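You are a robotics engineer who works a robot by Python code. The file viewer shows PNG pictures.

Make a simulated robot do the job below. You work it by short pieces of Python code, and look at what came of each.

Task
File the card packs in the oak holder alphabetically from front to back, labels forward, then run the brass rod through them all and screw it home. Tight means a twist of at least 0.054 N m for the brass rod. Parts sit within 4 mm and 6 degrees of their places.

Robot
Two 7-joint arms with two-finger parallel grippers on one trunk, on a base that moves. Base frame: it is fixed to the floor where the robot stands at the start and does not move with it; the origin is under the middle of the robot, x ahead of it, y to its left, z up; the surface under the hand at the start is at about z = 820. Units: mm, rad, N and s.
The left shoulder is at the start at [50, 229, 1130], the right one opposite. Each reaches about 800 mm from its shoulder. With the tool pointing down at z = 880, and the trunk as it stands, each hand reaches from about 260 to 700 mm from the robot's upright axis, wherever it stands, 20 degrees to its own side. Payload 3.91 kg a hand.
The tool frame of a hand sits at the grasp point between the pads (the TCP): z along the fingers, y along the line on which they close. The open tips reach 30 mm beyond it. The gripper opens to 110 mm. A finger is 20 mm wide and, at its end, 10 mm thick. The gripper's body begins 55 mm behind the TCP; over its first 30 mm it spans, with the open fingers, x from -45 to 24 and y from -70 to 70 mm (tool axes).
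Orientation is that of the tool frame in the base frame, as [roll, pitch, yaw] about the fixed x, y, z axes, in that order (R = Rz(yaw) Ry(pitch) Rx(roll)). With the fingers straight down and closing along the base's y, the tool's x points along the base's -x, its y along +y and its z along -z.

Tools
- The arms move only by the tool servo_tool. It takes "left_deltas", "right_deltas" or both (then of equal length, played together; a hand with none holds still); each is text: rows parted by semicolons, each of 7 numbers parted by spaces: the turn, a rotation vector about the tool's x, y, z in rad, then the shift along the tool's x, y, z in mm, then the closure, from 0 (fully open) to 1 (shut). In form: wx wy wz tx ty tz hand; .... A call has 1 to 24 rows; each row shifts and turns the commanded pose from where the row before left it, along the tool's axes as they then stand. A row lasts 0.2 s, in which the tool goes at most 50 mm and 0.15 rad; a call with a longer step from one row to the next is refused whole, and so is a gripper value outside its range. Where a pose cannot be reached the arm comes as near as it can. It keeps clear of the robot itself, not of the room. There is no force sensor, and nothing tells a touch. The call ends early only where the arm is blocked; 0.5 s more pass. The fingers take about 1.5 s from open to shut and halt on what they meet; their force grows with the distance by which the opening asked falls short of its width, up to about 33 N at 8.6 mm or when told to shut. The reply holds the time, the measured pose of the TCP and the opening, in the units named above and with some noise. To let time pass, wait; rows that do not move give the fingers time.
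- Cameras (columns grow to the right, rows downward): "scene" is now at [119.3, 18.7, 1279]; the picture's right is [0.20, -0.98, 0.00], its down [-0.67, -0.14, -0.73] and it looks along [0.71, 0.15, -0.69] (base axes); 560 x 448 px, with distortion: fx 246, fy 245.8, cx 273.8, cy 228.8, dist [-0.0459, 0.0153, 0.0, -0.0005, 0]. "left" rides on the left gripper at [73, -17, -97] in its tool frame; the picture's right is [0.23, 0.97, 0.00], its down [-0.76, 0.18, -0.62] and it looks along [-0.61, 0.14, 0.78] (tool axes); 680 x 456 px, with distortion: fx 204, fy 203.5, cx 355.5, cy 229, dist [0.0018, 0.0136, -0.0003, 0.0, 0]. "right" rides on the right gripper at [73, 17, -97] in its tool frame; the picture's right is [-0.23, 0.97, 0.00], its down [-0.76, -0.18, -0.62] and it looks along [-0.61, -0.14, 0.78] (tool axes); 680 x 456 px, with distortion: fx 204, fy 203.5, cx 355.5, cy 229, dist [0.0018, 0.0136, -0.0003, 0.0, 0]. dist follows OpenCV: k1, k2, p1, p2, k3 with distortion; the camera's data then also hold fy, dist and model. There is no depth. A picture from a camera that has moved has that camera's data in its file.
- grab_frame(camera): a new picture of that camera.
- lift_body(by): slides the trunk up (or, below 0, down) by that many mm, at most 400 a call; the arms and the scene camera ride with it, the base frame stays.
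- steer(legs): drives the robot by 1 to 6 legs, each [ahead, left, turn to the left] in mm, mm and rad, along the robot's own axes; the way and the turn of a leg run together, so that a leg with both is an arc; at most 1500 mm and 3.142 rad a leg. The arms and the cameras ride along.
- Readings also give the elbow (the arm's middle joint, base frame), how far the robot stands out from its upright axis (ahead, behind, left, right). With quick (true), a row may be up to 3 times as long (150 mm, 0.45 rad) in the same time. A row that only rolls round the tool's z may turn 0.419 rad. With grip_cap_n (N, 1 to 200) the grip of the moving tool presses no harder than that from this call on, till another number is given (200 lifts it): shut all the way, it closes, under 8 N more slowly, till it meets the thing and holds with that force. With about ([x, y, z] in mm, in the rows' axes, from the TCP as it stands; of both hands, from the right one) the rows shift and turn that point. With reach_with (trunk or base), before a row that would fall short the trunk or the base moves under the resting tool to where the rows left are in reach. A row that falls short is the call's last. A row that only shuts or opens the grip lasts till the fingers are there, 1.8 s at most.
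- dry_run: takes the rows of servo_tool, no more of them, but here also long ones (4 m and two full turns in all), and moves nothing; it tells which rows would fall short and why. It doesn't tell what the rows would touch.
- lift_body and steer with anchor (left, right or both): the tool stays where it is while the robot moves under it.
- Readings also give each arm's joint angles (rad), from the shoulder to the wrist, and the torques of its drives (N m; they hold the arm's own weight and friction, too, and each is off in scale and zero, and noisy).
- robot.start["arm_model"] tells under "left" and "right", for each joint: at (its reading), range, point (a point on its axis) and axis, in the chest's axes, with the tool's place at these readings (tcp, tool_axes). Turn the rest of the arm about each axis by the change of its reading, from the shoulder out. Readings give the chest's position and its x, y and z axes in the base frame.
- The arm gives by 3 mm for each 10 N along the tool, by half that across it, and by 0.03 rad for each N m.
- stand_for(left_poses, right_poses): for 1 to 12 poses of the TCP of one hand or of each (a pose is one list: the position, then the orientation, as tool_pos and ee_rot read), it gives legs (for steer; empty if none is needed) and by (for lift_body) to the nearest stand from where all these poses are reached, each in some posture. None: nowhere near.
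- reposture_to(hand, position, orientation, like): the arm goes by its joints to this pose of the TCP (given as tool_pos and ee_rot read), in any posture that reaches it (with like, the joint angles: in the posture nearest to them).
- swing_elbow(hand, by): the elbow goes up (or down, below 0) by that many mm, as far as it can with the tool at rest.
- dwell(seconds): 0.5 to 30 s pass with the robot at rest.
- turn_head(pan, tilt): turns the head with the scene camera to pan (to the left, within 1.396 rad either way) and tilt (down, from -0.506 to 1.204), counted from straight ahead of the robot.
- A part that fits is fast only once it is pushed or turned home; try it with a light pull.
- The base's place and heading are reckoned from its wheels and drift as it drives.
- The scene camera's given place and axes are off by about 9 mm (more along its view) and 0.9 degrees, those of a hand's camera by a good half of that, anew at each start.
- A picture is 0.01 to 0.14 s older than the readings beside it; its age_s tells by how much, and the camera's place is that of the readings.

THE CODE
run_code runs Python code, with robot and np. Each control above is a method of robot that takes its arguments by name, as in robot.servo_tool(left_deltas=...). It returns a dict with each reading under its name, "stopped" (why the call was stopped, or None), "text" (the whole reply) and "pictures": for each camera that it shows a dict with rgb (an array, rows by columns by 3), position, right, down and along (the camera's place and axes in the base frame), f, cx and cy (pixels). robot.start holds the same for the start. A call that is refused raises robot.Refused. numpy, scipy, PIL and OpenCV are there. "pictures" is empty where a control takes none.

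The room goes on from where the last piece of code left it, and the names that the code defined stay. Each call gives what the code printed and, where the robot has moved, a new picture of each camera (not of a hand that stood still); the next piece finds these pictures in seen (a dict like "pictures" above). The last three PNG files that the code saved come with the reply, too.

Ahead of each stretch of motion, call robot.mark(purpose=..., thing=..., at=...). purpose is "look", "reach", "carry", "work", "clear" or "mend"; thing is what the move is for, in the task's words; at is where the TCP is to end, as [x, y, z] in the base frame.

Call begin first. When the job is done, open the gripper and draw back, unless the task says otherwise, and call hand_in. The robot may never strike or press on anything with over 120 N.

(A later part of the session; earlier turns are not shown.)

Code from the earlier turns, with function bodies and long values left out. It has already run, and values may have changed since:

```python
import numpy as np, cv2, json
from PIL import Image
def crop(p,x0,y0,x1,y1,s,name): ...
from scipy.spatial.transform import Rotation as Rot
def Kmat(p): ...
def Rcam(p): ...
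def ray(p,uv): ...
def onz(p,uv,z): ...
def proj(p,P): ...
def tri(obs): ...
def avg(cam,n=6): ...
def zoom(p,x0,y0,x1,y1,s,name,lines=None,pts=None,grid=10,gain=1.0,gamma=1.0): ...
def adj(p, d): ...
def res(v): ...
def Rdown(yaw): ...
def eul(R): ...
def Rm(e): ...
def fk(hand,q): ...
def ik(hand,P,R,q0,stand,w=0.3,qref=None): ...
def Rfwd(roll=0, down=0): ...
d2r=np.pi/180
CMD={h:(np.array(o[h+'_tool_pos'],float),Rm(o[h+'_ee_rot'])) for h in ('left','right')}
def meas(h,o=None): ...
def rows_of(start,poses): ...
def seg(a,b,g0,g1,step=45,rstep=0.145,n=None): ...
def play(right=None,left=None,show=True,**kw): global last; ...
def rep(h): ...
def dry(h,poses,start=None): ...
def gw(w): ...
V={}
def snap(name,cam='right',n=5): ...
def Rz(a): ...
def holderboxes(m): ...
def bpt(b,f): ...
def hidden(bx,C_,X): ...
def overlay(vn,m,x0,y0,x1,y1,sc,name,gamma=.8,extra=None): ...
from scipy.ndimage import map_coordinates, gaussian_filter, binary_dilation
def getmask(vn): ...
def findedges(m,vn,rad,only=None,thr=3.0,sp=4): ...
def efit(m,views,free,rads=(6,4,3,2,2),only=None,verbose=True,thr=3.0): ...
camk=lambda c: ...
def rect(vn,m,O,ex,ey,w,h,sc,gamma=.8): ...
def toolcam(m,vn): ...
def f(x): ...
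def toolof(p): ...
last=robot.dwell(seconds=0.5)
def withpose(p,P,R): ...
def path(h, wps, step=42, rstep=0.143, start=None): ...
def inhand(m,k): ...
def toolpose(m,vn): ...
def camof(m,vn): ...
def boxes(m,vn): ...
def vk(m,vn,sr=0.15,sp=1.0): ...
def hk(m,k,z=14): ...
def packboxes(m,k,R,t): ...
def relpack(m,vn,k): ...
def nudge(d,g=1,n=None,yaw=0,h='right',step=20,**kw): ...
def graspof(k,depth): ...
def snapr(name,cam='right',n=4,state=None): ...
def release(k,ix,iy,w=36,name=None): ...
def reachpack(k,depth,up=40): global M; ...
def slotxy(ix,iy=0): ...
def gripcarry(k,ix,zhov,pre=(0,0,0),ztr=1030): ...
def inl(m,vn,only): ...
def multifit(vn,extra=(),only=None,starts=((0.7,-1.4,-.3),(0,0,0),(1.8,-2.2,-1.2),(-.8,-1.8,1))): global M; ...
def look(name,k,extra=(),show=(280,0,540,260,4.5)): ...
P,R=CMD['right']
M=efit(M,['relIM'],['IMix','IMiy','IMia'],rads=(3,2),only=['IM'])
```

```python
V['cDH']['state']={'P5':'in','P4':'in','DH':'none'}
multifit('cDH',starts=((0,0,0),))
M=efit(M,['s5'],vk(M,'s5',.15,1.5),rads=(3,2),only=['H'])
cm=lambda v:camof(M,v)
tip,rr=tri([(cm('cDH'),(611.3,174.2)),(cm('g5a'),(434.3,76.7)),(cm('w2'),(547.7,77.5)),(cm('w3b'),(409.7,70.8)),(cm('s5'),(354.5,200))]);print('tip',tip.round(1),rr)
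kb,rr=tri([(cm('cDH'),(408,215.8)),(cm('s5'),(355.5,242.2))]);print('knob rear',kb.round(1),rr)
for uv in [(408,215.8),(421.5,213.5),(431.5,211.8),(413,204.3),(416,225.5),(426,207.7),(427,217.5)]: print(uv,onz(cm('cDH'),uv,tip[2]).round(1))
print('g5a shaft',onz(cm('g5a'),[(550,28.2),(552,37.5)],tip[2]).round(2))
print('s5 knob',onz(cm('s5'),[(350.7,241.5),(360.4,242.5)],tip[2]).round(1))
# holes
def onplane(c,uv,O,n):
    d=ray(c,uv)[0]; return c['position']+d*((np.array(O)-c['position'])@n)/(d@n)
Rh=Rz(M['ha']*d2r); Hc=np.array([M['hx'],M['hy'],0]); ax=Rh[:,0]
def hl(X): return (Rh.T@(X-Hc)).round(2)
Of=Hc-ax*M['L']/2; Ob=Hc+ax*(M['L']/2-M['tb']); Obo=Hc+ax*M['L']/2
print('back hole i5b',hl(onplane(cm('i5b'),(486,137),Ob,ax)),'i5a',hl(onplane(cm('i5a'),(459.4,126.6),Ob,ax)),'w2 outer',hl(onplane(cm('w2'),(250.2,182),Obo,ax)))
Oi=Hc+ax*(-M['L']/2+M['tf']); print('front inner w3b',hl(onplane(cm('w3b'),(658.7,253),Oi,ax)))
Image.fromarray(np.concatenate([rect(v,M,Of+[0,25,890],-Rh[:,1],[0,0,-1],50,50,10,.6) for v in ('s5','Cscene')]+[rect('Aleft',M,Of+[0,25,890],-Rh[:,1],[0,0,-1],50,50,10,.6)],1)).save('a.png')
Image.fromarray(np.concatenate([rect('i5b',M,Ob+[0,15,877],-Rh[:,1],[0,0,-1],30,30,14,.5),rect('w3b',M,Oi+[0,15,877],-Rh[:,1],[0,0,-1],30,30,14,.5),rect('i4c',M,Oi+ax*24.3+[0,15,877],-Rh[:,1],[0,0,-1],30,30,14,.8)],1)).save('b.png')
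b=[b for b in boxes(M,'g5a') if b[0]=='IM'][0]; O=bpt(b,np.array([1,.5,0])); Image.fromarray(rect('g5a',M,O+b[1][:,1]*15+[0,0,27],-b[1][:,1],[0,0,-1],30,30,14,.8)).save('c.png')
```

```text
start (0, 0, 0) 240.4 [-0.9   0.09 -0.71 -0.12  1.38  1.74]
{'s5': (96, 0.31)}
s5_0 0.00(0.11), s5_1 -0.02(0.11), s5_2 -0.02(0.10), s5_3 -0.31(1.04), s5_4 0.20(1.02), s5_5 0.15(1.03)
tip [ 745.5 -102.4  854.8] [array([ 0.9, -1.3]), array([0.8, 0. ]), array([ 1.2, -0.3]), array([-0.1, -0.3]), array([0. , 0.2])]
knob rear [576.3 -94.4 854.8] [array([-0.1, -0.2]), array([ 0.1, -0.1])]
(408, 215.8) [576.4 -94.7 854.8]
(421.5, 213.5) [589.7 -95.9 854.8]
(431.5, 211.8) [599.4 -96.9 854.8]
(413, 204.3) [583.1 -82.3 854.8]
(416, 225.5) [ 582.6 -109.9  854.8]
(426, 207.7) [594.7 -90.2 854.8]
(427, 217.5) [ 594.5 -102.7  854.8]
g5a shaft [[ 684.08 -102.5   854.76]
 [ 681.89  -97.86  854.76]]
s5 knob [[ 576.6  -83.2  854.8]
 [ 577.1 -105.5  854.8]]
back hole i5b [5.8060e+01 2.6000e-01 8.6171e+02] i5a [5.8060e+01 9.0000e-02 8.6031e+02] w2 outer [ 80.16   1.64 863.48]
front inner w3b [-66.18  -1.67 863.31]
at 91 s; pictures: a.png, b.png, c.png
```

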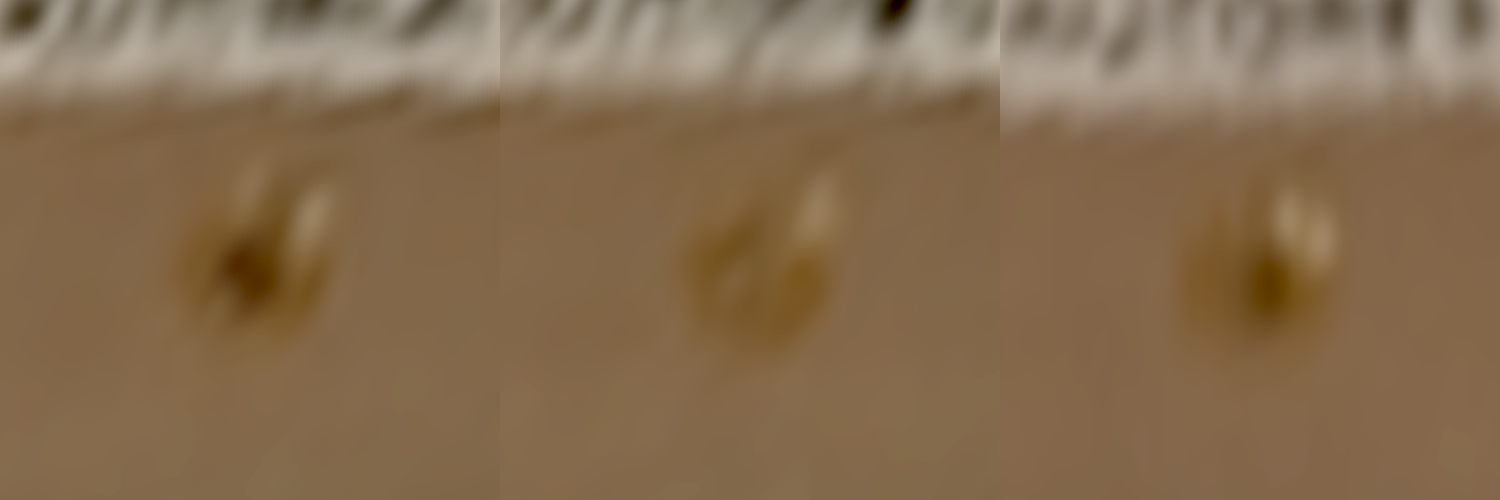

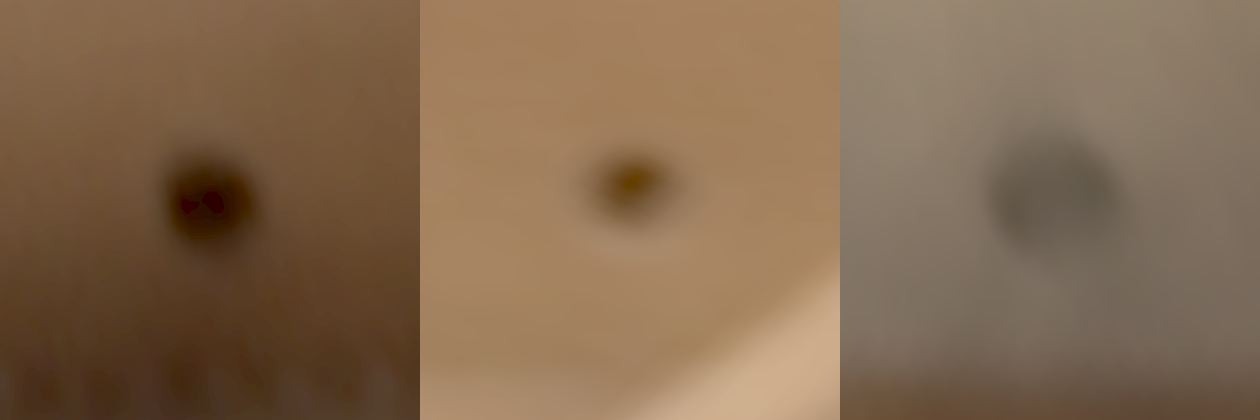

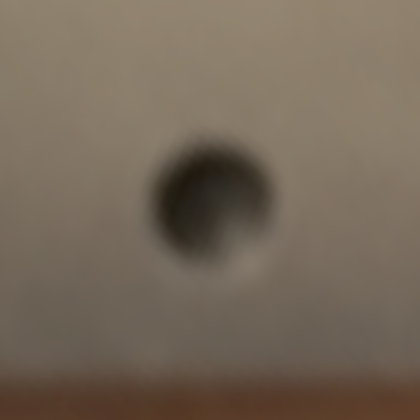

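```python
stand=(38.5,-21.0,0.966,1131)
def Rtilt(head,beta):  # fingers down, leaning forward by beta; camera on the forward side
    return Rz(head)@Rot.from_euler('y',-beta).as_matrix()@Rdown(0)
print(Rtilt(0,15*d2r).round(2))
qr=np.array(last['right_joint angles']); ql=np.array(last['left_joint angles'])
for beta in (10,15):
    for nm,P,hd in [('pick',(578,-95,873),-2.7),('lift',(560,-60,990),-2),('mid',(400,170,990),0),('ins0',(240,237,881),0),('ins1',(395,237,881),0)]:
        q0=qr.copy();q0[6]=1.8
        q,e,er,el=ik('right',P,Rtilt(hd*d2r,beta*d2r),q0,stand); print(beta,nm,q.round(2),round(e,1),round(er,3),el.round(0))
print()
for nm,P,hd in [('obs',(244,351,880),-32),('pre',(350,237,863),0),('screw',(392,237,863),0)]:
  for q0 in ([.9,.8,-1.0,1.8,-1.2,.7,2.5],[.4,.4,-1.0,1.8,-0.5,.3,2.5],[.9,.8,-1.0,1.8,1.2,-.7,1.0],[1.5,1,-1.2,2,-1.2,1.2,-1.9]):
    q,e,er,el=ik('left',P,Rz(hd*d2r)@Rfwd(),np.array(q0),stand); print(nm,q.round(2),round(e,1),round(er,3),el.round(0))
# table edge, refined
print(onz(camof(M,'i5b'),[(190,0),(290,208)],821).round(1),onz(camof(M,'w1'),[(303.5,0),(228,250)],821).round(1))
```

```text
[[ 0.97  0.    0.26]
 [ 0.   -1.    0.  ]
 [ 0.26  0.   -0.97]]
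10 pick [ 1.41  1.98 -1.73  2.25 -1.89  1.25  1.36] 0.0 0.0 [ 437. -361. 1144.]
10 lift [ 1.62  1.9  -1.43  2.32 -1.63  1.69  1.41] 0.0 0.0 [ 456. -347. 1130.]
10 mid [ 1.65  0.86 -1.48  2.23 -1.57  1.78  2.32] 0.0 0.0 [ 561.  -58. 1149.]
10 ins0 [ 1.46  0.26 -1.68  2.03 -1.8   1.65  2.75] 0.0 0.0 [ 476.  105. 1095.]
10 ins1 [ 1.46  0.66 -1.65  1.98 -1.84  1.59  2.3 ] 0.0 0.0 [ 544.   -0. 1100.]
15 pick [ 1.39  1.99 -1.74  2.31 -2.02  1.23  1.44] 0.0 0.0 [ 434. -364. 1147.]
15 lift [ 1.61  1.91 -1.43  2.38 -1.71  1.68  1.44] 0.0 0.0 [ 452. -350. 1130.]
15 mid [ 1.67  0.82 -1.51  2.25 -1.62  1.82  2.37] 0.0 0.0 [ 559.  -47. 1154.]
15 ins0 [ 1.48  0.2  -1.72  2.02 -1.81  1.71  2.79] 0.0 0.0 [ 465.  117. 1100.]
15 ins1 [ 1.48  0.63 -1.68  1.99 -1.9   1.63  2.35] 0.0 0.0 [ 540.   11. 1104.]

obs [ 1.61  0.54 -2.57  1.84  1.32  0.93  3.  ] 34.1 0.163 [ -92.  459. 1124.]
obs [ 1.61  0.54 -2.57  1.84  1.32  0.93  3.  ] 34.1 0.163 [ -92.  459. 1124.]
obs [ 0.34  0.56 -0.62  1.66  2.18 -0.96  1.63] 0.0 0.0 [-189.  324.  882.]
obs [ 0.59  0.75 -1.04  1.66 -0.52  0.77 -1.79] 0.0 0.0 [-203.  380.  938.]
pre [ 0.13  0.23 -0.9   1.85  0.39 -0.18  3.  ] 0.0 0.0 [-139.  225.  830.]
pre [ 0.13  0.23 -0.9   1.85  0.39 -0.18  3.  ] 0.0 0.0 [-139.  225.  830.]
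pre [ 0.51  0.41 -1.34  1.85  2.17  0.35  1.55] 0.0 0.0 [-125.  331.  878.]
pre [ 0.49  0.41 -1.32  1.85 -0.95 -0.34 -1.62] 0.0 0.0 [-127.  327.  875.]
screw [ 0.21  0.12 -0.92  1.72  0.38 -0.17  3.  ] 0.0 0.0 [-97. 225. 830.]
screw [ 0.21  0.12 -0.92  1.72  0.38 -0.17  3.  ] 0.0 0.0 [-97. 225. 830.]
screw [ 0.57  0.29 -1.35  1.72  2.2   0.34  1.56] 0.0 0.0 [-84. 327. 878.]
screw [ 0.55  0.29 -1.32  1.72 -0.93 -0.33 -1.62] 0.0 0.0 [-86. 322. 875.]
[[358.9 368.2 821. ]
 [350.8 186.1 821. ]] [[ 357.9  311.9  821. ]
 [ 359.2 -137.9  821. ]]
at 91 s; pictures: none, as the robot has not moved
```

```python
rodhead=np.arctan2(tip[1]-kb[1],tip[0]-kb[0]); BETA=10*d2r
Rg=Rtilt(rodhead,BETA); ur=np.array([np.cos(rodhead),np.sin(rodhead),0])
Kc=kb+ur*6.5; Gp=Kc-19*Rg[:,2]+[-0.7,0,0]; print(np.degrees(rodhead),Gp)
P,R=CMD['right']
p=path('right',[(P+[0,0,28],R,gw(34)),((535,90,995),Rtilt(48*d2r,4*d2r),gw(40)),(Gp-Rg[:,2]*65+[0,10,0],Rz(5*d2r)@Rg,gw(40)),(Gp-Rg[:,2]*30,Rg,gw(40))])
p+=seg((p[-1][0],Rg),(Gp,Rg),gw(40),gw(40),n=3)
Ri=Rtilt(M['ha']*d2r,BETA)
test=p[1::2]+[p[-1],(Gp+[0,0,100],Rg,1),(np.array([440,140,995.]),Ri,1),(np.array([240,237,960.]),Ri,1),(np.array([240,237,881.]),Ri,1),(np.array([395,237,881.]),Ri,1)]
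print(len(p)); dry('right',test)
```

```text
-2.7043758450303343 [578.83627145 -94.52042137 873.49428212]
16
every row is in reach
at 91 s; pictures: scene
```

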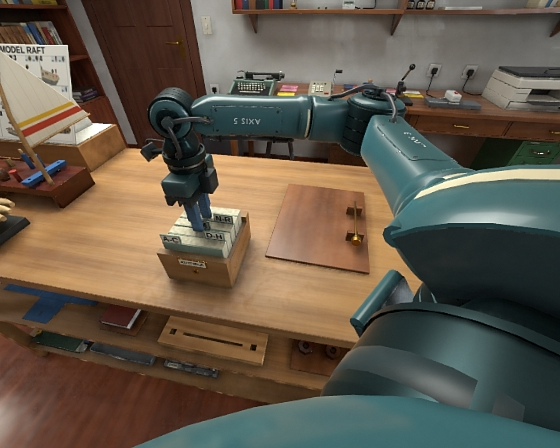

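```python
robot.mark(purpose='reach',thing='brass rod',at=list(Gp.round()))
play(right=p)
snapr('gR'); snapr('s6','scene',5)
def rodpts(K0,u):
    u=np.array(u,float)/np.linalg.norm(u); a=np.cross(u,[0,0,1.]);a/=np.linalg.norm(a);b=np.cross(u,a); out=[]
    for s_,r_ in ((0,11),(13,11),(23,5)):
        out+=[K0+u*s_+r_*(np.cos(t)*a+np.sin(t)*b) for t in np.linspace(0,2*np.pi,24,endpoint=False)]
    return out+[K0+u*s_ for s_ in np.linspace(25,169.4,15)]
overlay('gR',M,270,0,450,240,5,'a.png',extra=rodpts(kb,ur))
zoom(V['s6'],140,190,270,295,8,'b.png')
```

```text
right t 94.9 pos [579.2 -96.6 874.1] err [ 0.4 -2.1  0.6] rot err deg [-0.08  0.15 -0.06] w 39.8 q [1.47, 1.97, -1.78, 2.243, -1.906, 1.271, 1.351] tq [-0.22, 2.24, 4.65, 1.04, -0.21, -0.17, -0.11] elb [441.2, -361.4, 1142.3] chest [38.6, -20.6, 1135.9]
at 95 s; pictures: scene, right, a.png, b.png
```

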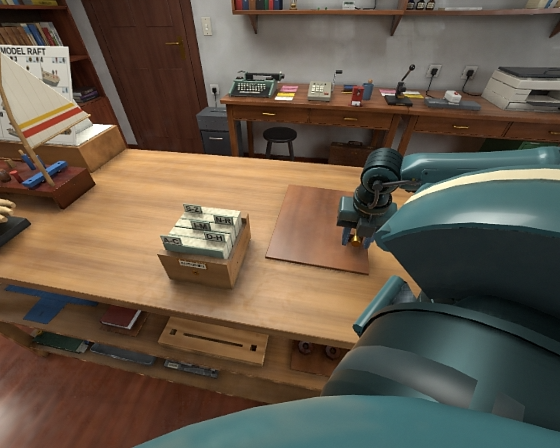

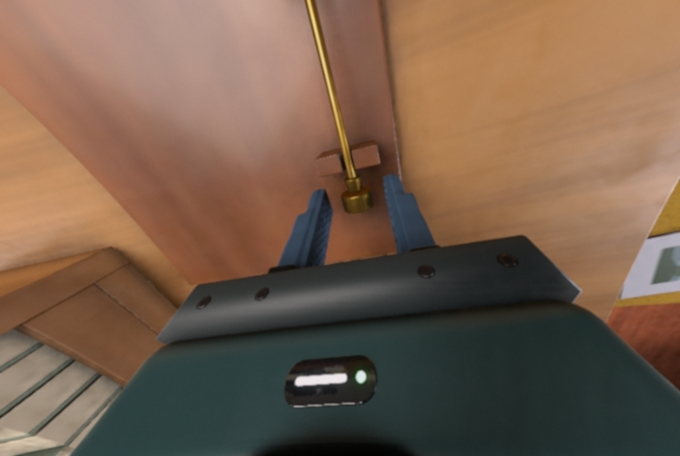

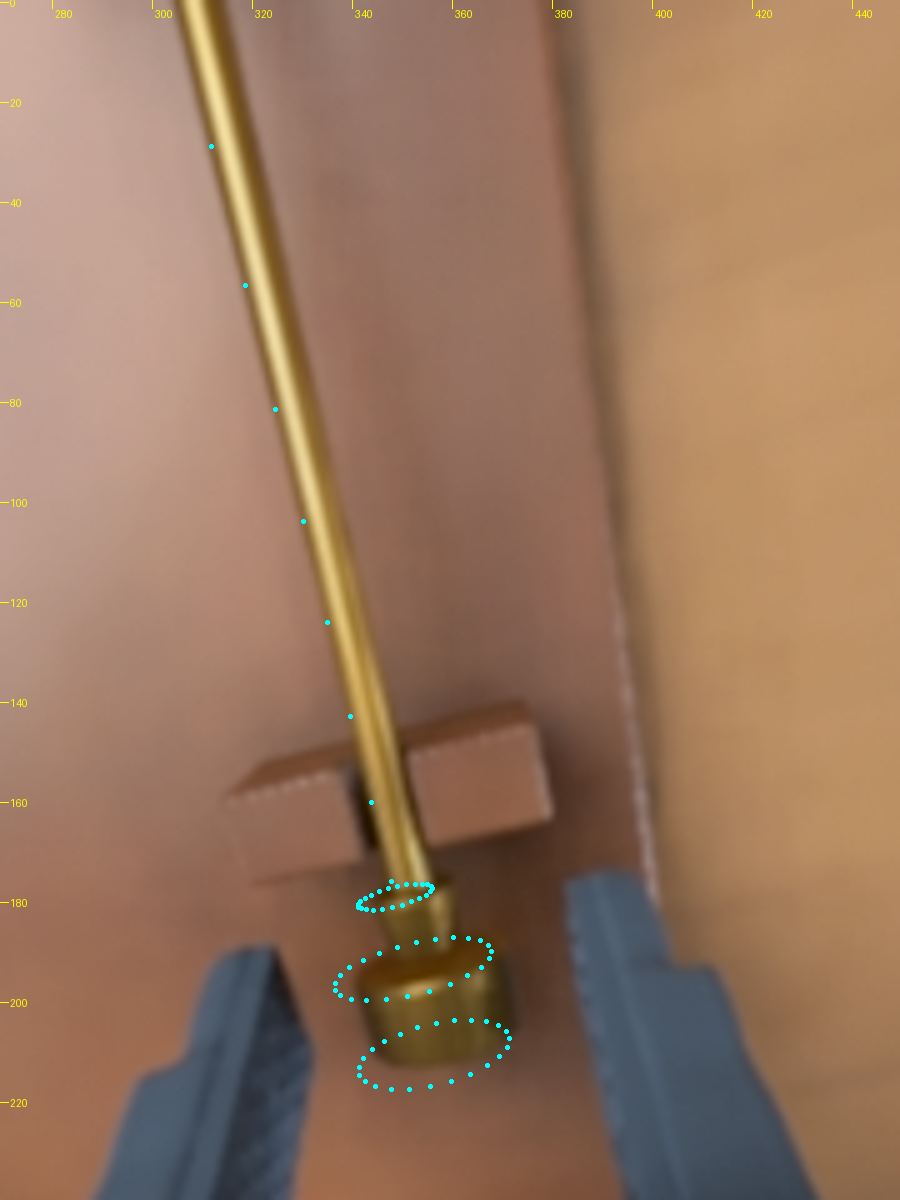

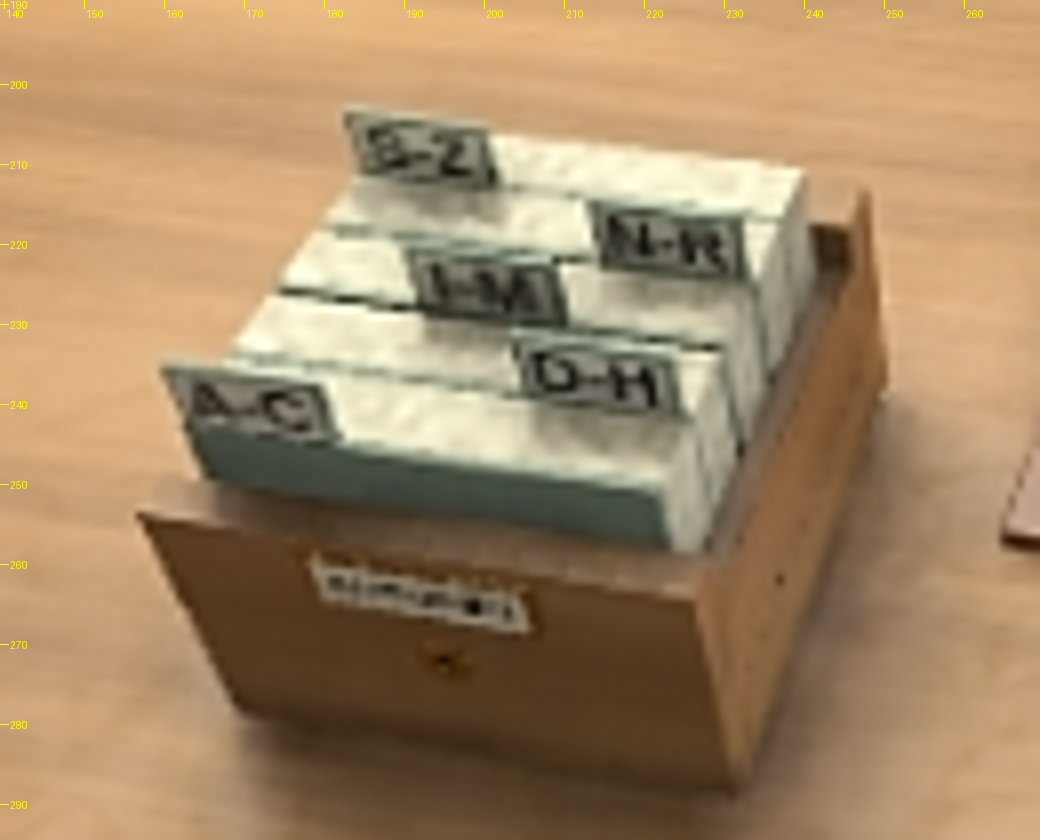

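```python
def brass(p):
    a=p['rgb'].astype(float); return (a[...,1]-a[...,2])/(a.sum(2)+30)
def shaftcenters(vn,c,X0,X1,n=20,half=9):
    # centre of the brass band across the predicted line
    b=brass(V[vn]); out=[]
    for X in np.linspace(X0,X1,n):
        uv=proj(c,X)[0]; tg=proj(c,X+(X1-X0)*1e-3)[0]-uv; tg/=np.linalg.norm(tg); N=np.array([-tg[1],tg[0]])
        if not(half<uv[0]<680-half and 2<uv[1]<450): continue
        ds=np.arange(-half,half+.01,.25); G=uv+ds[:,None]*N
        pr=np.mean([map_coordinates(b,[G[:,1]+k*tg[1],G[:,0]+k*tg[0]],order=1) for k in(-1,0,1)],0)
        bg=np.linspace(pr[:4].mean(),pr[-4:].mean(),len(pr)); e=pr-bg; th=0.35*e.max(); i=np.where(e>th)[0]
        out.append((uv+N*(ds[i[0]]+ds[i[-1]])/2,ds[i[-1]]-ds[i[0]]))
    return out
c=camof(M,'gR'); Pt,Rt=toolpose(M,'gR')
sc=shaftcenters('gR',c,kb+ur*45+[0,-2.5,0],kb+ur*100+[0,-2.5,0],10)
Xs=np.array([onz(c,x[0],854.8) for x in sc]); print(((Xs-Pt)@Rt).round(2),[x[1] for x in sc])
zoom(V['gR'],325,160,390,225,16,'a.png',gamma=.6)
```

```text
[[38.16  0.87 26.3 ]
 [44.18  0.72 27.34]
 [50.2   0.71 28.39]
 [56.22  0.71 29.44]
 [62.24  0.64 30.49]
 [68.26  0.71 31.54]
 [74.29  0.57 32.59]
 [80.31  0.57 33.64]
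 [86.34  0.51 34.69]
 [92.36  0.4  35.74]] [np.float64(9.25), np.float64(8.75), np.float64(8.75), np.float64(8.75), np.float64(8.5), np.float64(8.75), np.float64(8.75), np.float64(8.75), np.float64(9.0), np.float64(9.0)]
at 95 s; pictures: a.png
```

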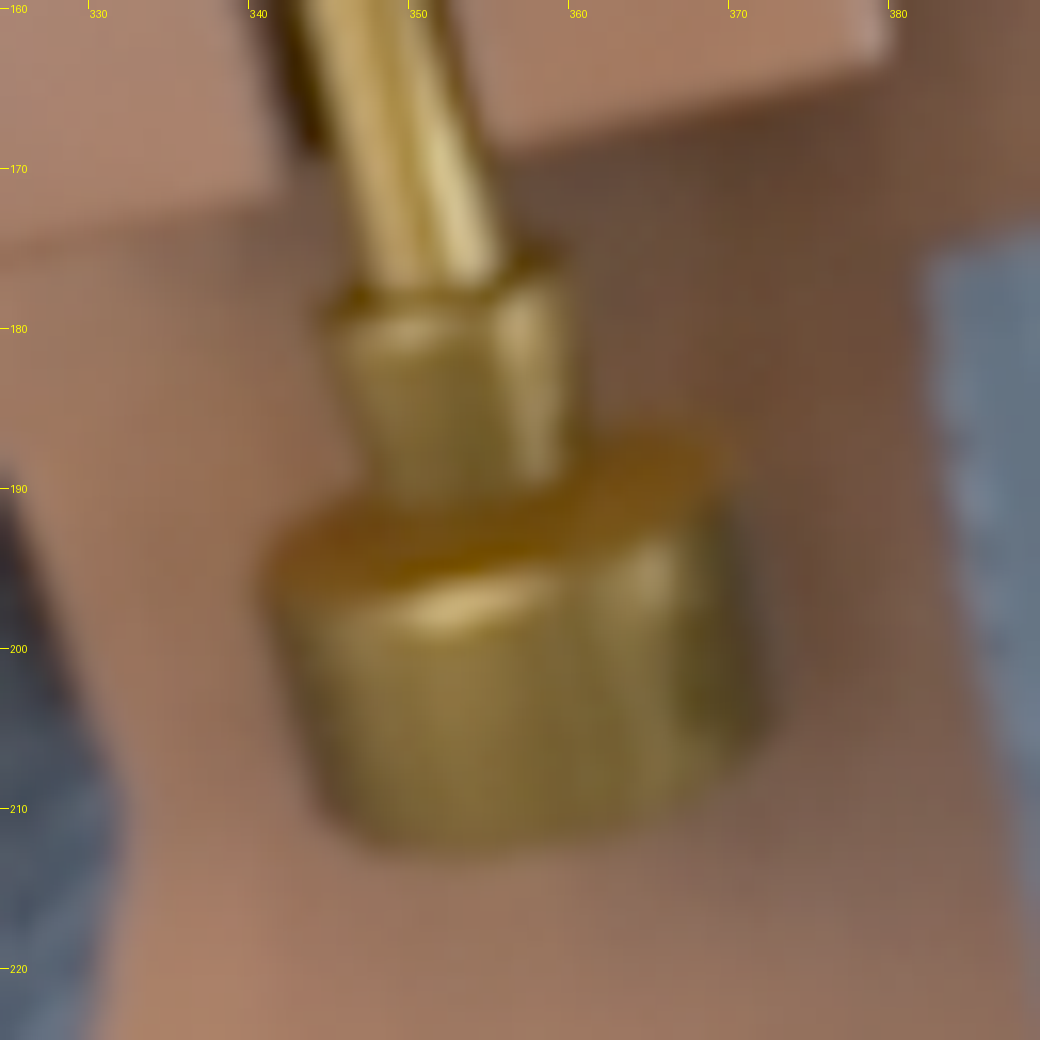

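```python
for uv in [(358.6,206.3),(355.3,191.7),(352,177),(340.7,196),(370.3,187.5),(344.5,179.3),(359.8,175)]: print(((onz(c,uv,854.8)-Pt)@Rt).round(2))
def fkbase(hand,q):
    p_,R_,_,_=fk(hand,q); Rb=Rz(stand[2]); return Rb@p_+[stand[0],stand[1],stand[3]],Rb@R_
OBS=(np.array([244,351,880.]),Rz(-32*d2r)@Rfwd())
ql=np.array(last['left_joint angles'])
qo,e,er,el=ik('left',OBS[0],OBS[1],np.array([1.0,.9,-1.1,1.7,-.9,1.0,-1.8]),stand); print(qo.round(2),e,el)
print(meas('left')[0],CMD['left'][0])
nL=17
pl=[]
d0=CMD['left'][0]-fkbase('left',ql)[0]
for k in range(1,nL+1):
    s_=k/nL; P_,R_=fkbase('left',ql+(qo-ql)*s_); pl.append((P_+d0*(1-s_),R_,gw(40)*s_))
pl[-1]=(OBS[0],OBS[1],gw(40))
print(np.round([x[0] for x in pl[::2]]).tolist()); rw=np.array([[float(v) for v in r_.split()] for r_ in rows_of(CMD['left'],pl)]); print(np.linalg.norm(rw[:,:3],axis=1).max(),np.linalg.norm(rw[:,3:6],axis=1).max())
Rs=Rz(M['ha']*d2r)@Rfwd()
dry('left',pl+[(np.array([340,245,865.]),Rs,.6),(np.array([392,237,863.]),Rs,.6)])
```

```text
[-3.82  0.82 18.98]
[ 6.97  0.91 20.86]
[17.07  1.01 22.62]
[ 6.04 -9.63 20.69]
[ 7.74 11.42 21.01]
[16.62 -4.19 22.54]
[17.27  6.29 22.66]
[ 0.57  0.74 -1.01  1.66 -0.56  0.78 -1.77] 9.570922096877759e-05 [-203.09960309  375.8688535   933.58307419]
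[  37.5  395.2 1088.1] [  35.9  394.9 1088.3]
[[52.0, 386.0, 1074.0], [82.0, 366.0, 1050.0], [111.0, 348.0, 1031.0], [139.0, 334.0, 1015.0], [167.0, 326.0, 999.0], [192.0, 325.0, 981.0], [215.0, 330.0, 957.0], [233.0, 340.0, 924.0], [244.0, 351.0, 880.0]]
0.14207847761008702 24.353622215185975
every row is in reach
at 95 s; pictures: scene
```

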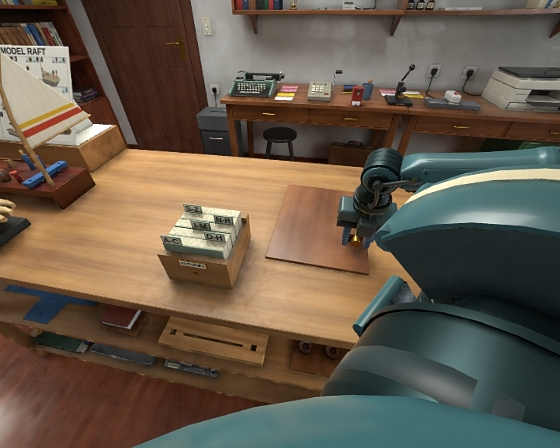

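```python
P,R=CMD['right']; P=P+[0,-0.6,0]
robot.mark(purpose='carry',thing='brass rod',at=[248,237,882])
play(right=[(P,R,gw(32)),(P,R,1.0)],show=False); print('width',last['right_width'])
snapr('cR')
play(right=[(P+[0,0,z],R,1.0) for z in (3,10,24,46)])
snapr('lR')
a=np.concatenate([V[k]['rgb'][0:240,280:430] for k in ('gR','cR','lR')],1)
Image.fromarray((255*(a/255.)**.7).astype(np.uint8)).resize((450*3,240*3),Image.BICUBIC).save('a.png')
def rodline(vn):
    c=toolcam(M,vn); O=np.array([17.07,0,22.62]); u=np.array([np.cos(BETA),0,np.sin(BETA)]); n=np.array([-u[2],0,u[0]])
    sc=shaftcenters(vn,c,O+u*22,O+u*80,8); X=np.array([onplane(c,x[0],O,n) for x in sc]); s_=(X-O)@u; f_=np.polyfit(s_,X[:,1],1)
    print(vn,'y at collar %.2f, at tip %.2f'%(f_[1],f_[1]+146*f_[0]),[float(x[1]) for x in sc])
for vn in ('gR','cR','lR'): rodline(vn)
```

```text
width 20.6
right t 97.3 pos [579.  -96.  919.7] err [ 0.2 -0.9  0.2] rot err deg [ 0.04  0.14 -0.04] w 20.6 q [1.515, 2.009, -1.632, 2.271, -1.792, 1.421, 1.297] tq [0.42, 1.86, 5.45, 0.42, -0.14, -0.06, -0.17] elb [426.4, -368.5, 1139.3] chest [38.2, -20.6, 1133.8]
gR y at collar 1.02, at tip -0.13 [9.0, 8.5, 8.5, 8.5, 8.75, 8.75, 9.25, 9.25]
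cR y at collar 0.24, at tip -0.82 [9.0, 8.5, 8.75, 8.5, 8.75, 8.75, 8.75, 9.25]
lR y at collar 0.18, at tip -0.70 [9.25, 8.5, 8.25, 8.25, 8.75, 8.75, 8.75, 10.5]
at 97 s; pictures: scene, right, a.png
```

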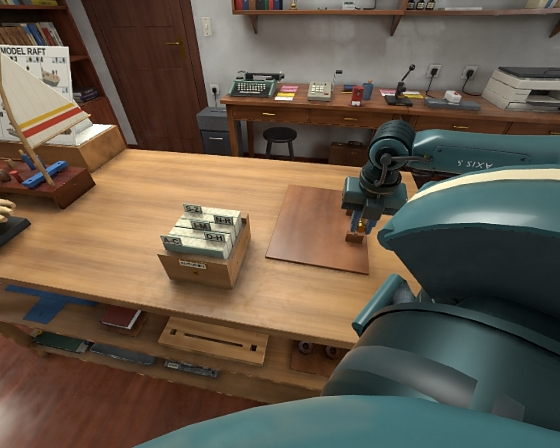

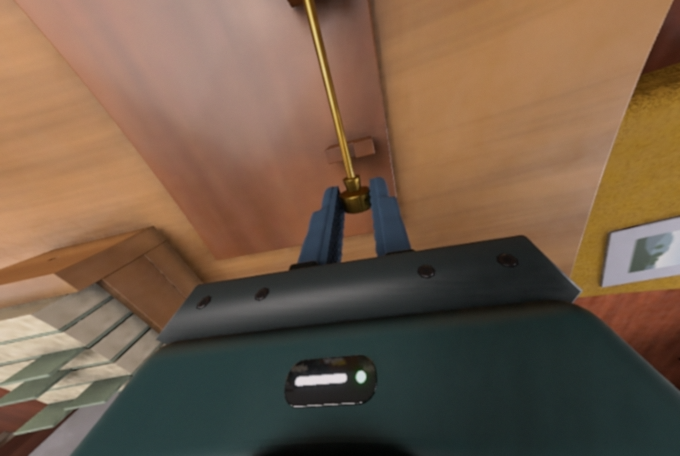

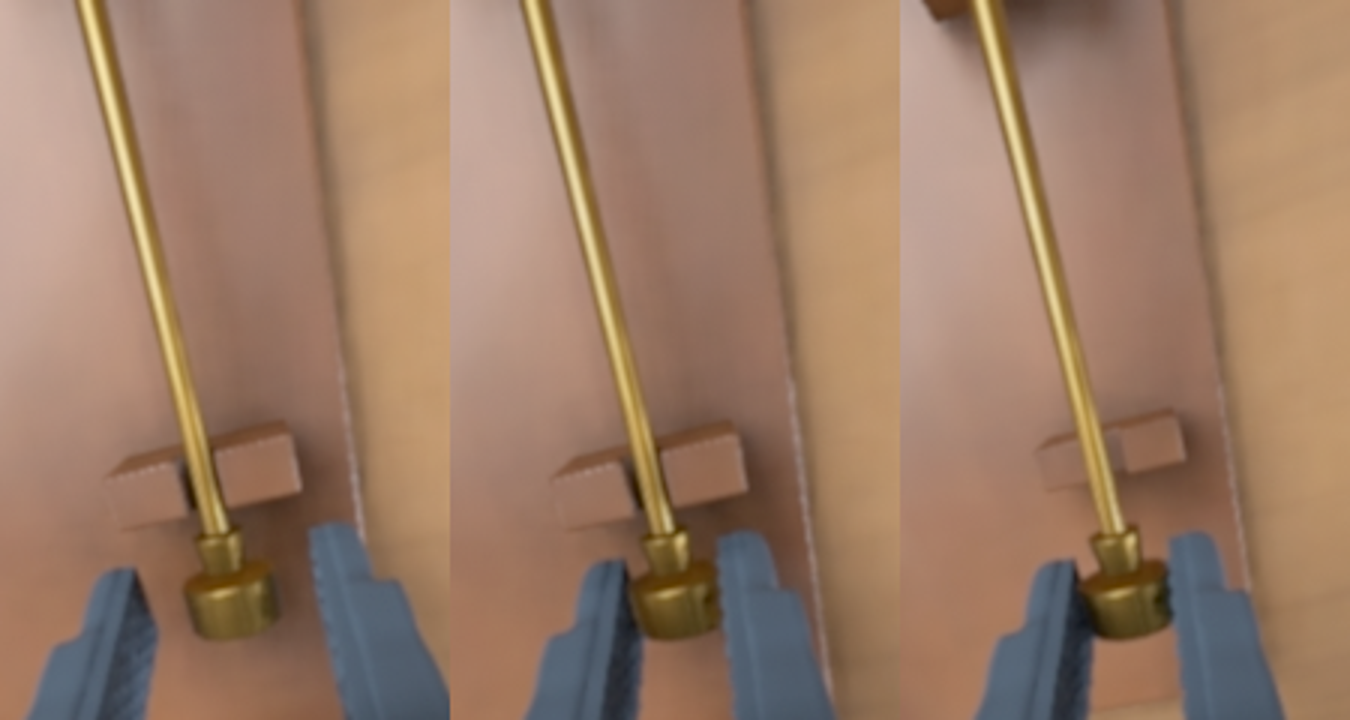

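```python
ROD_O=np.array([17.07,0.1,22.62]); ROD_U=np.array([np.cos(BETA),-0.004,np.sin(BETA)])
HOLE=Of+[0,0,862.7]; print(HOLE)
Ri=Rz(-0.2*d2r)@Rtilt(M['ha']*d2r,BETA)
tipT=ROD_O+146*ROD_U
hov=HOLE-ax*12-Ri@tipT+[-2,0,0]; print(hov)
P,R=CMD['right']
p=path('right',[((560,-55,978),R,1),((455,130,996),Ri,1),((300,225,996),Ri,1),((hov[0]+4,hov[1],972),Ri,1),(hov+[0,0,35],Ri,1)],step=40)
p+=seg((p[-1][0],Ri),(hov,Ri),1,1,n=3)
print(len(p),np.round([x[0] for x in p]).tolist())
pl2=[(a+[0,28*np.sin(np.pi*(i+1)/nL),0],b_,g) for i,(a,b_,g) in enumerate(pl)]
dry('right',p)
```

```text
[426.37437563 237.41780193 862.7       ]
[245.64057205 238.81833078 882.01217698]
18 [[570.0, -76.0, 958.0], [559.0, -52.0, 979.0], [545.0, -22.0, 985.0], [528.0, 13.0, 989.0], [509.0, 51.0, 993.0], [488.0, 87.0, 995.0], [465.0, 119.0, 996.0], [439.0, 145.0, 996.0], [408.0, 169.0, 996.0], [374.0, 190.0, 996.0], [338.0, 209.0, 996.0], [303.0, 224.0, 996.0], [263.0, 236.0, 985.0], [248.0, 239.0, 960.0], [246.0, 239.0, 917.0], [246.0, 239.0, 905.0], [246.0, 239.0, 894.0], [246.0, 239.0, 882.0]]
every row is in reach
at 97 s; pictures: scene
```

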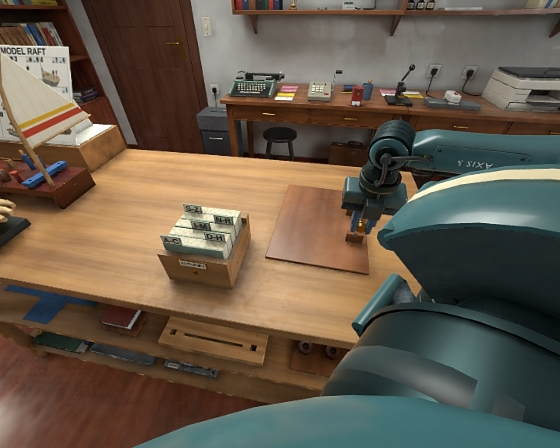

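```python
p=path('right',[((560,-55,978),R,1),((455,130,996),Ri,1),((300,225,996),Ri,1),((hov[0]+4,hov[1],972),Ri,1),(hov+[0,0,35],Ri,1)],step=30)
p+=seg((p[-1][0],Ri),(hov,Ri),1,1,n=3); print(len(p))
robot.mark(purpose='carry',thing='brass rod',at=list(hov.round()))
play(right=p,left=pl2)
snapr('L1','left'); snapr('R1'); snapr('s7','scene',5)
def rodworld(P,R): return P+R@ROD_O, R@ROD_U
O_,u_=rodworld(*meas('right')); print('tip by readings',(O_+146*u_).round(1),'hole',HOLE.round(1))
overlay('L1',M,250,20,520,230,4.5,'a.png',extra=[O_+u_*s_ for s_ in np.linspace(0,146,8)]+[HOLE])
```

```text
23
right t 102.2 pos [247.9 239.9 883.3] err [2.3 1.1 1.3] rot err deg [0.26 0.14 0.09] w 20.6 q [1.539, 0.262, -1.761, 2.019, -1.754, 1.562, 2.751] tq [10.67, 0.6, 5.21, 0.83, -0.2, 0.1, -0.14] elb [478.1, 106.8, 1122.3] chest [37.9, -20.4, 1135.9]
left t 102.2 pos [245.1 353.7 879.9] err [ 1.1  2.7 -0.1] rot err deg [-0.05  0.09  0.05] w 40.1 q [0.667, 0.766, -1.154, 1.634, -0.403, 0.749, -1.883] tq [8.62, 1.79, 7.11, 3.83, 0.61, 0.34, 0.07] elb [-198.1, 394.6, 956.9] chest [37.9, -20.4, 1135.9]
tip by readings [414.6 238.9 863.6] hole [426.4 237.4 862.7]
at 102 s; pictures: scene, right, left, a.png
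```

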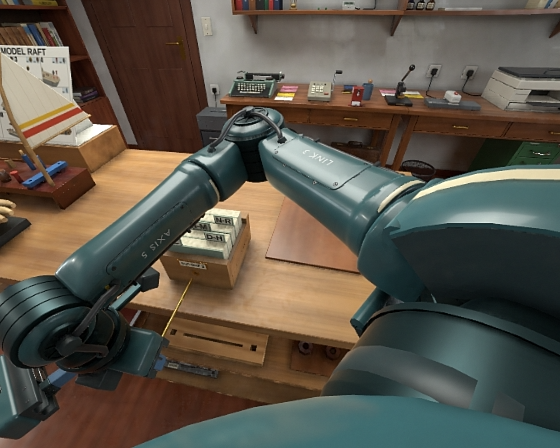

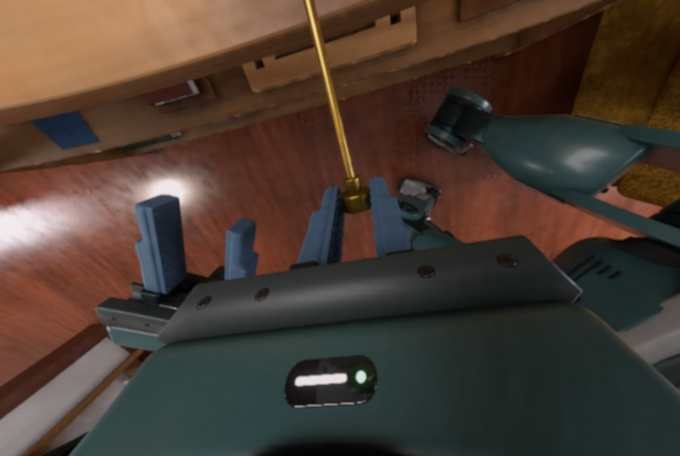

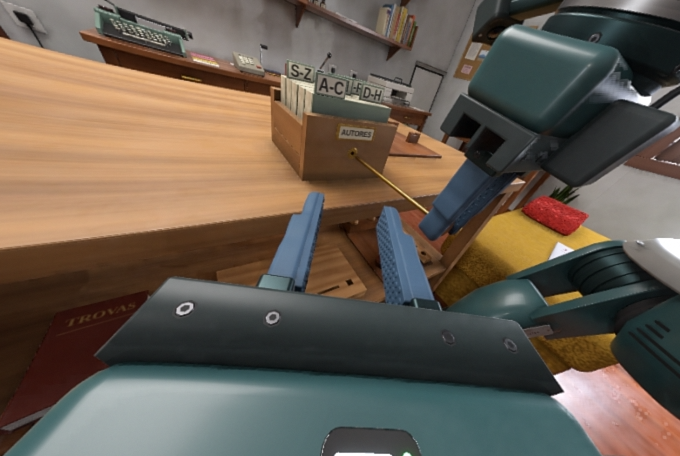

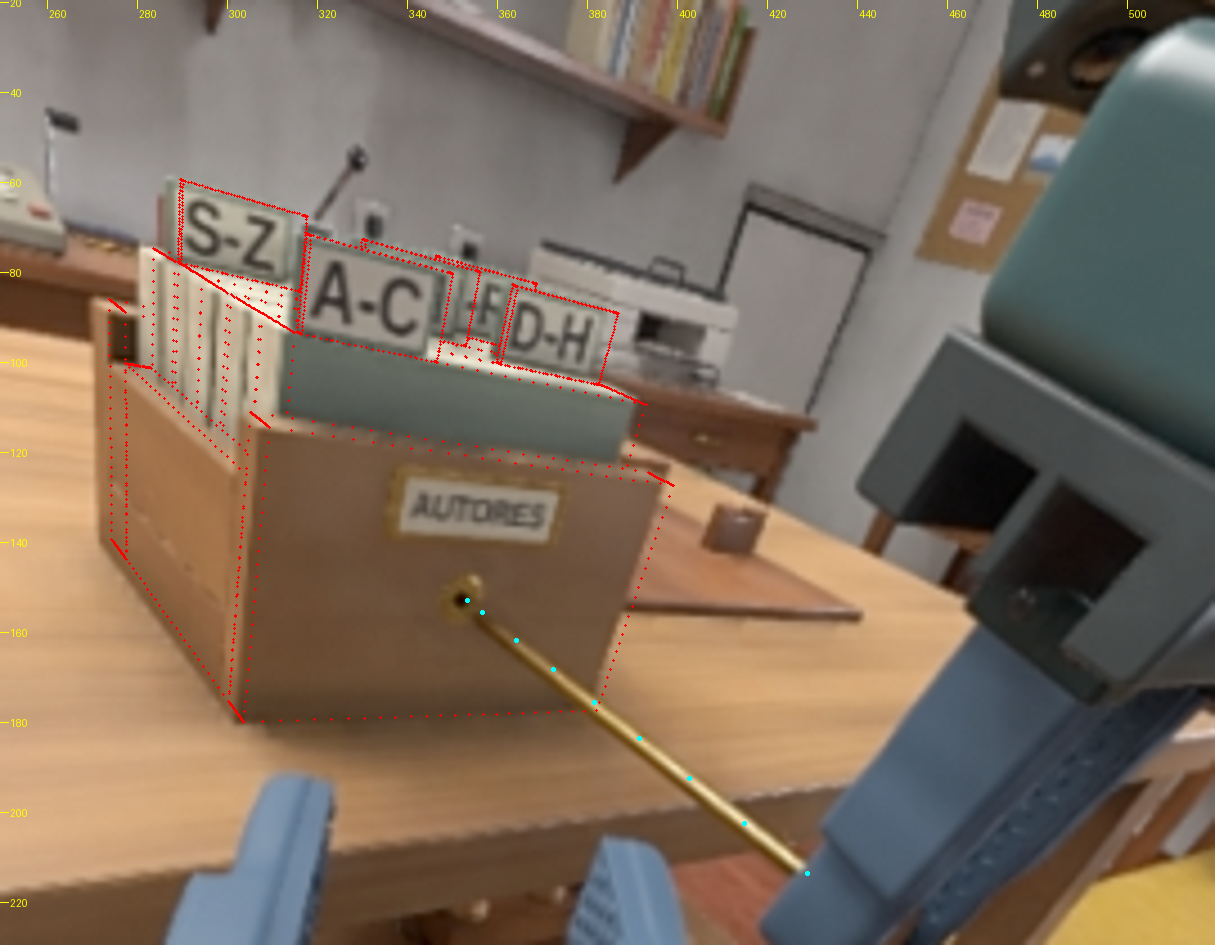

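```python
for k in camk('left'): M[k]*=0.5
def fitview(vn,sr=.2,sp=1.5,extra=(),starts=((0,0,0),),rads=(5,4,3,2),only=None):
    global M
    best=None
    for st in starts:
        m=dict(M); fr=vk(m,vn,sr,sp)+list(extra); m.update({vn+'_%d'%(3+i):st[i] for i in range(3)})
        m=efit(m,[vn],fr,rads=rads,only=only,verbose=False); s_=inl(m,vn,only)
        if best is None or s_>best[0]: best=(s_,m)
        print('  ',vn,st,round(s_,1),np.round([m[k]*(57.3 if k[:-1] in('left','right') and k[-1] in '012' else 1) for k in fr],2))
    M=best[1]
fitview('L1',extra=camk('left'),starts=((0,0,0),(0,3,0),(-2,-2,0)))
fitview('s7',only=['H'],rads=(3,2),starts=((0,0,0),(0,2,0),(0,-2,0)))
overlay('L1',M,260,50,410,200,8,'a.png',extra=[HOLE])
overlay('s7',M,150,235,250,325,12,'b.png',extra=[HOLE])
zoom(V['L1'],335,135,375,175,25,'c.png',gamma=.6)
```

```text
L1 (0, 0, 0) 116.1 [-0.   -0.05 -0.05 -0.18 -0.29 -0.39  2.46  0.13  0.63  1.35  3.61  7.01]
   L1 (0, 3, 0) 94.0 [ 1.000e-02 -3.000e-02  4.000e-02 -4.100e-01 -4.000e-02  6.000e-02
  1.980e+00 -1.160e+00  1.000e-02  7.920e+00  1.141e+01 -8.170e+00]
   L1 (-2, -2, 0) 116.9 [-0.   -0.05 -0.04 -0.19 -0.29 -0.39  2.41  0.11  0.66  1.38  3.37  6.97]
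   s7 (0, 0, 0) 48.5 [ 0.05  0.04 -0.08 -0.17  0.24  0.74]
   s7 (0, 2, 0) 49.3 [ 0.01  0.   -0.04 -0.18  0.61  0.61]
   s7 (0, -2, 0) 48.5 [ 0.05  0.05 -0.08 -0.16  0.16  0.83]
at 102 s; pictures: a.png, b.png, c.png
```

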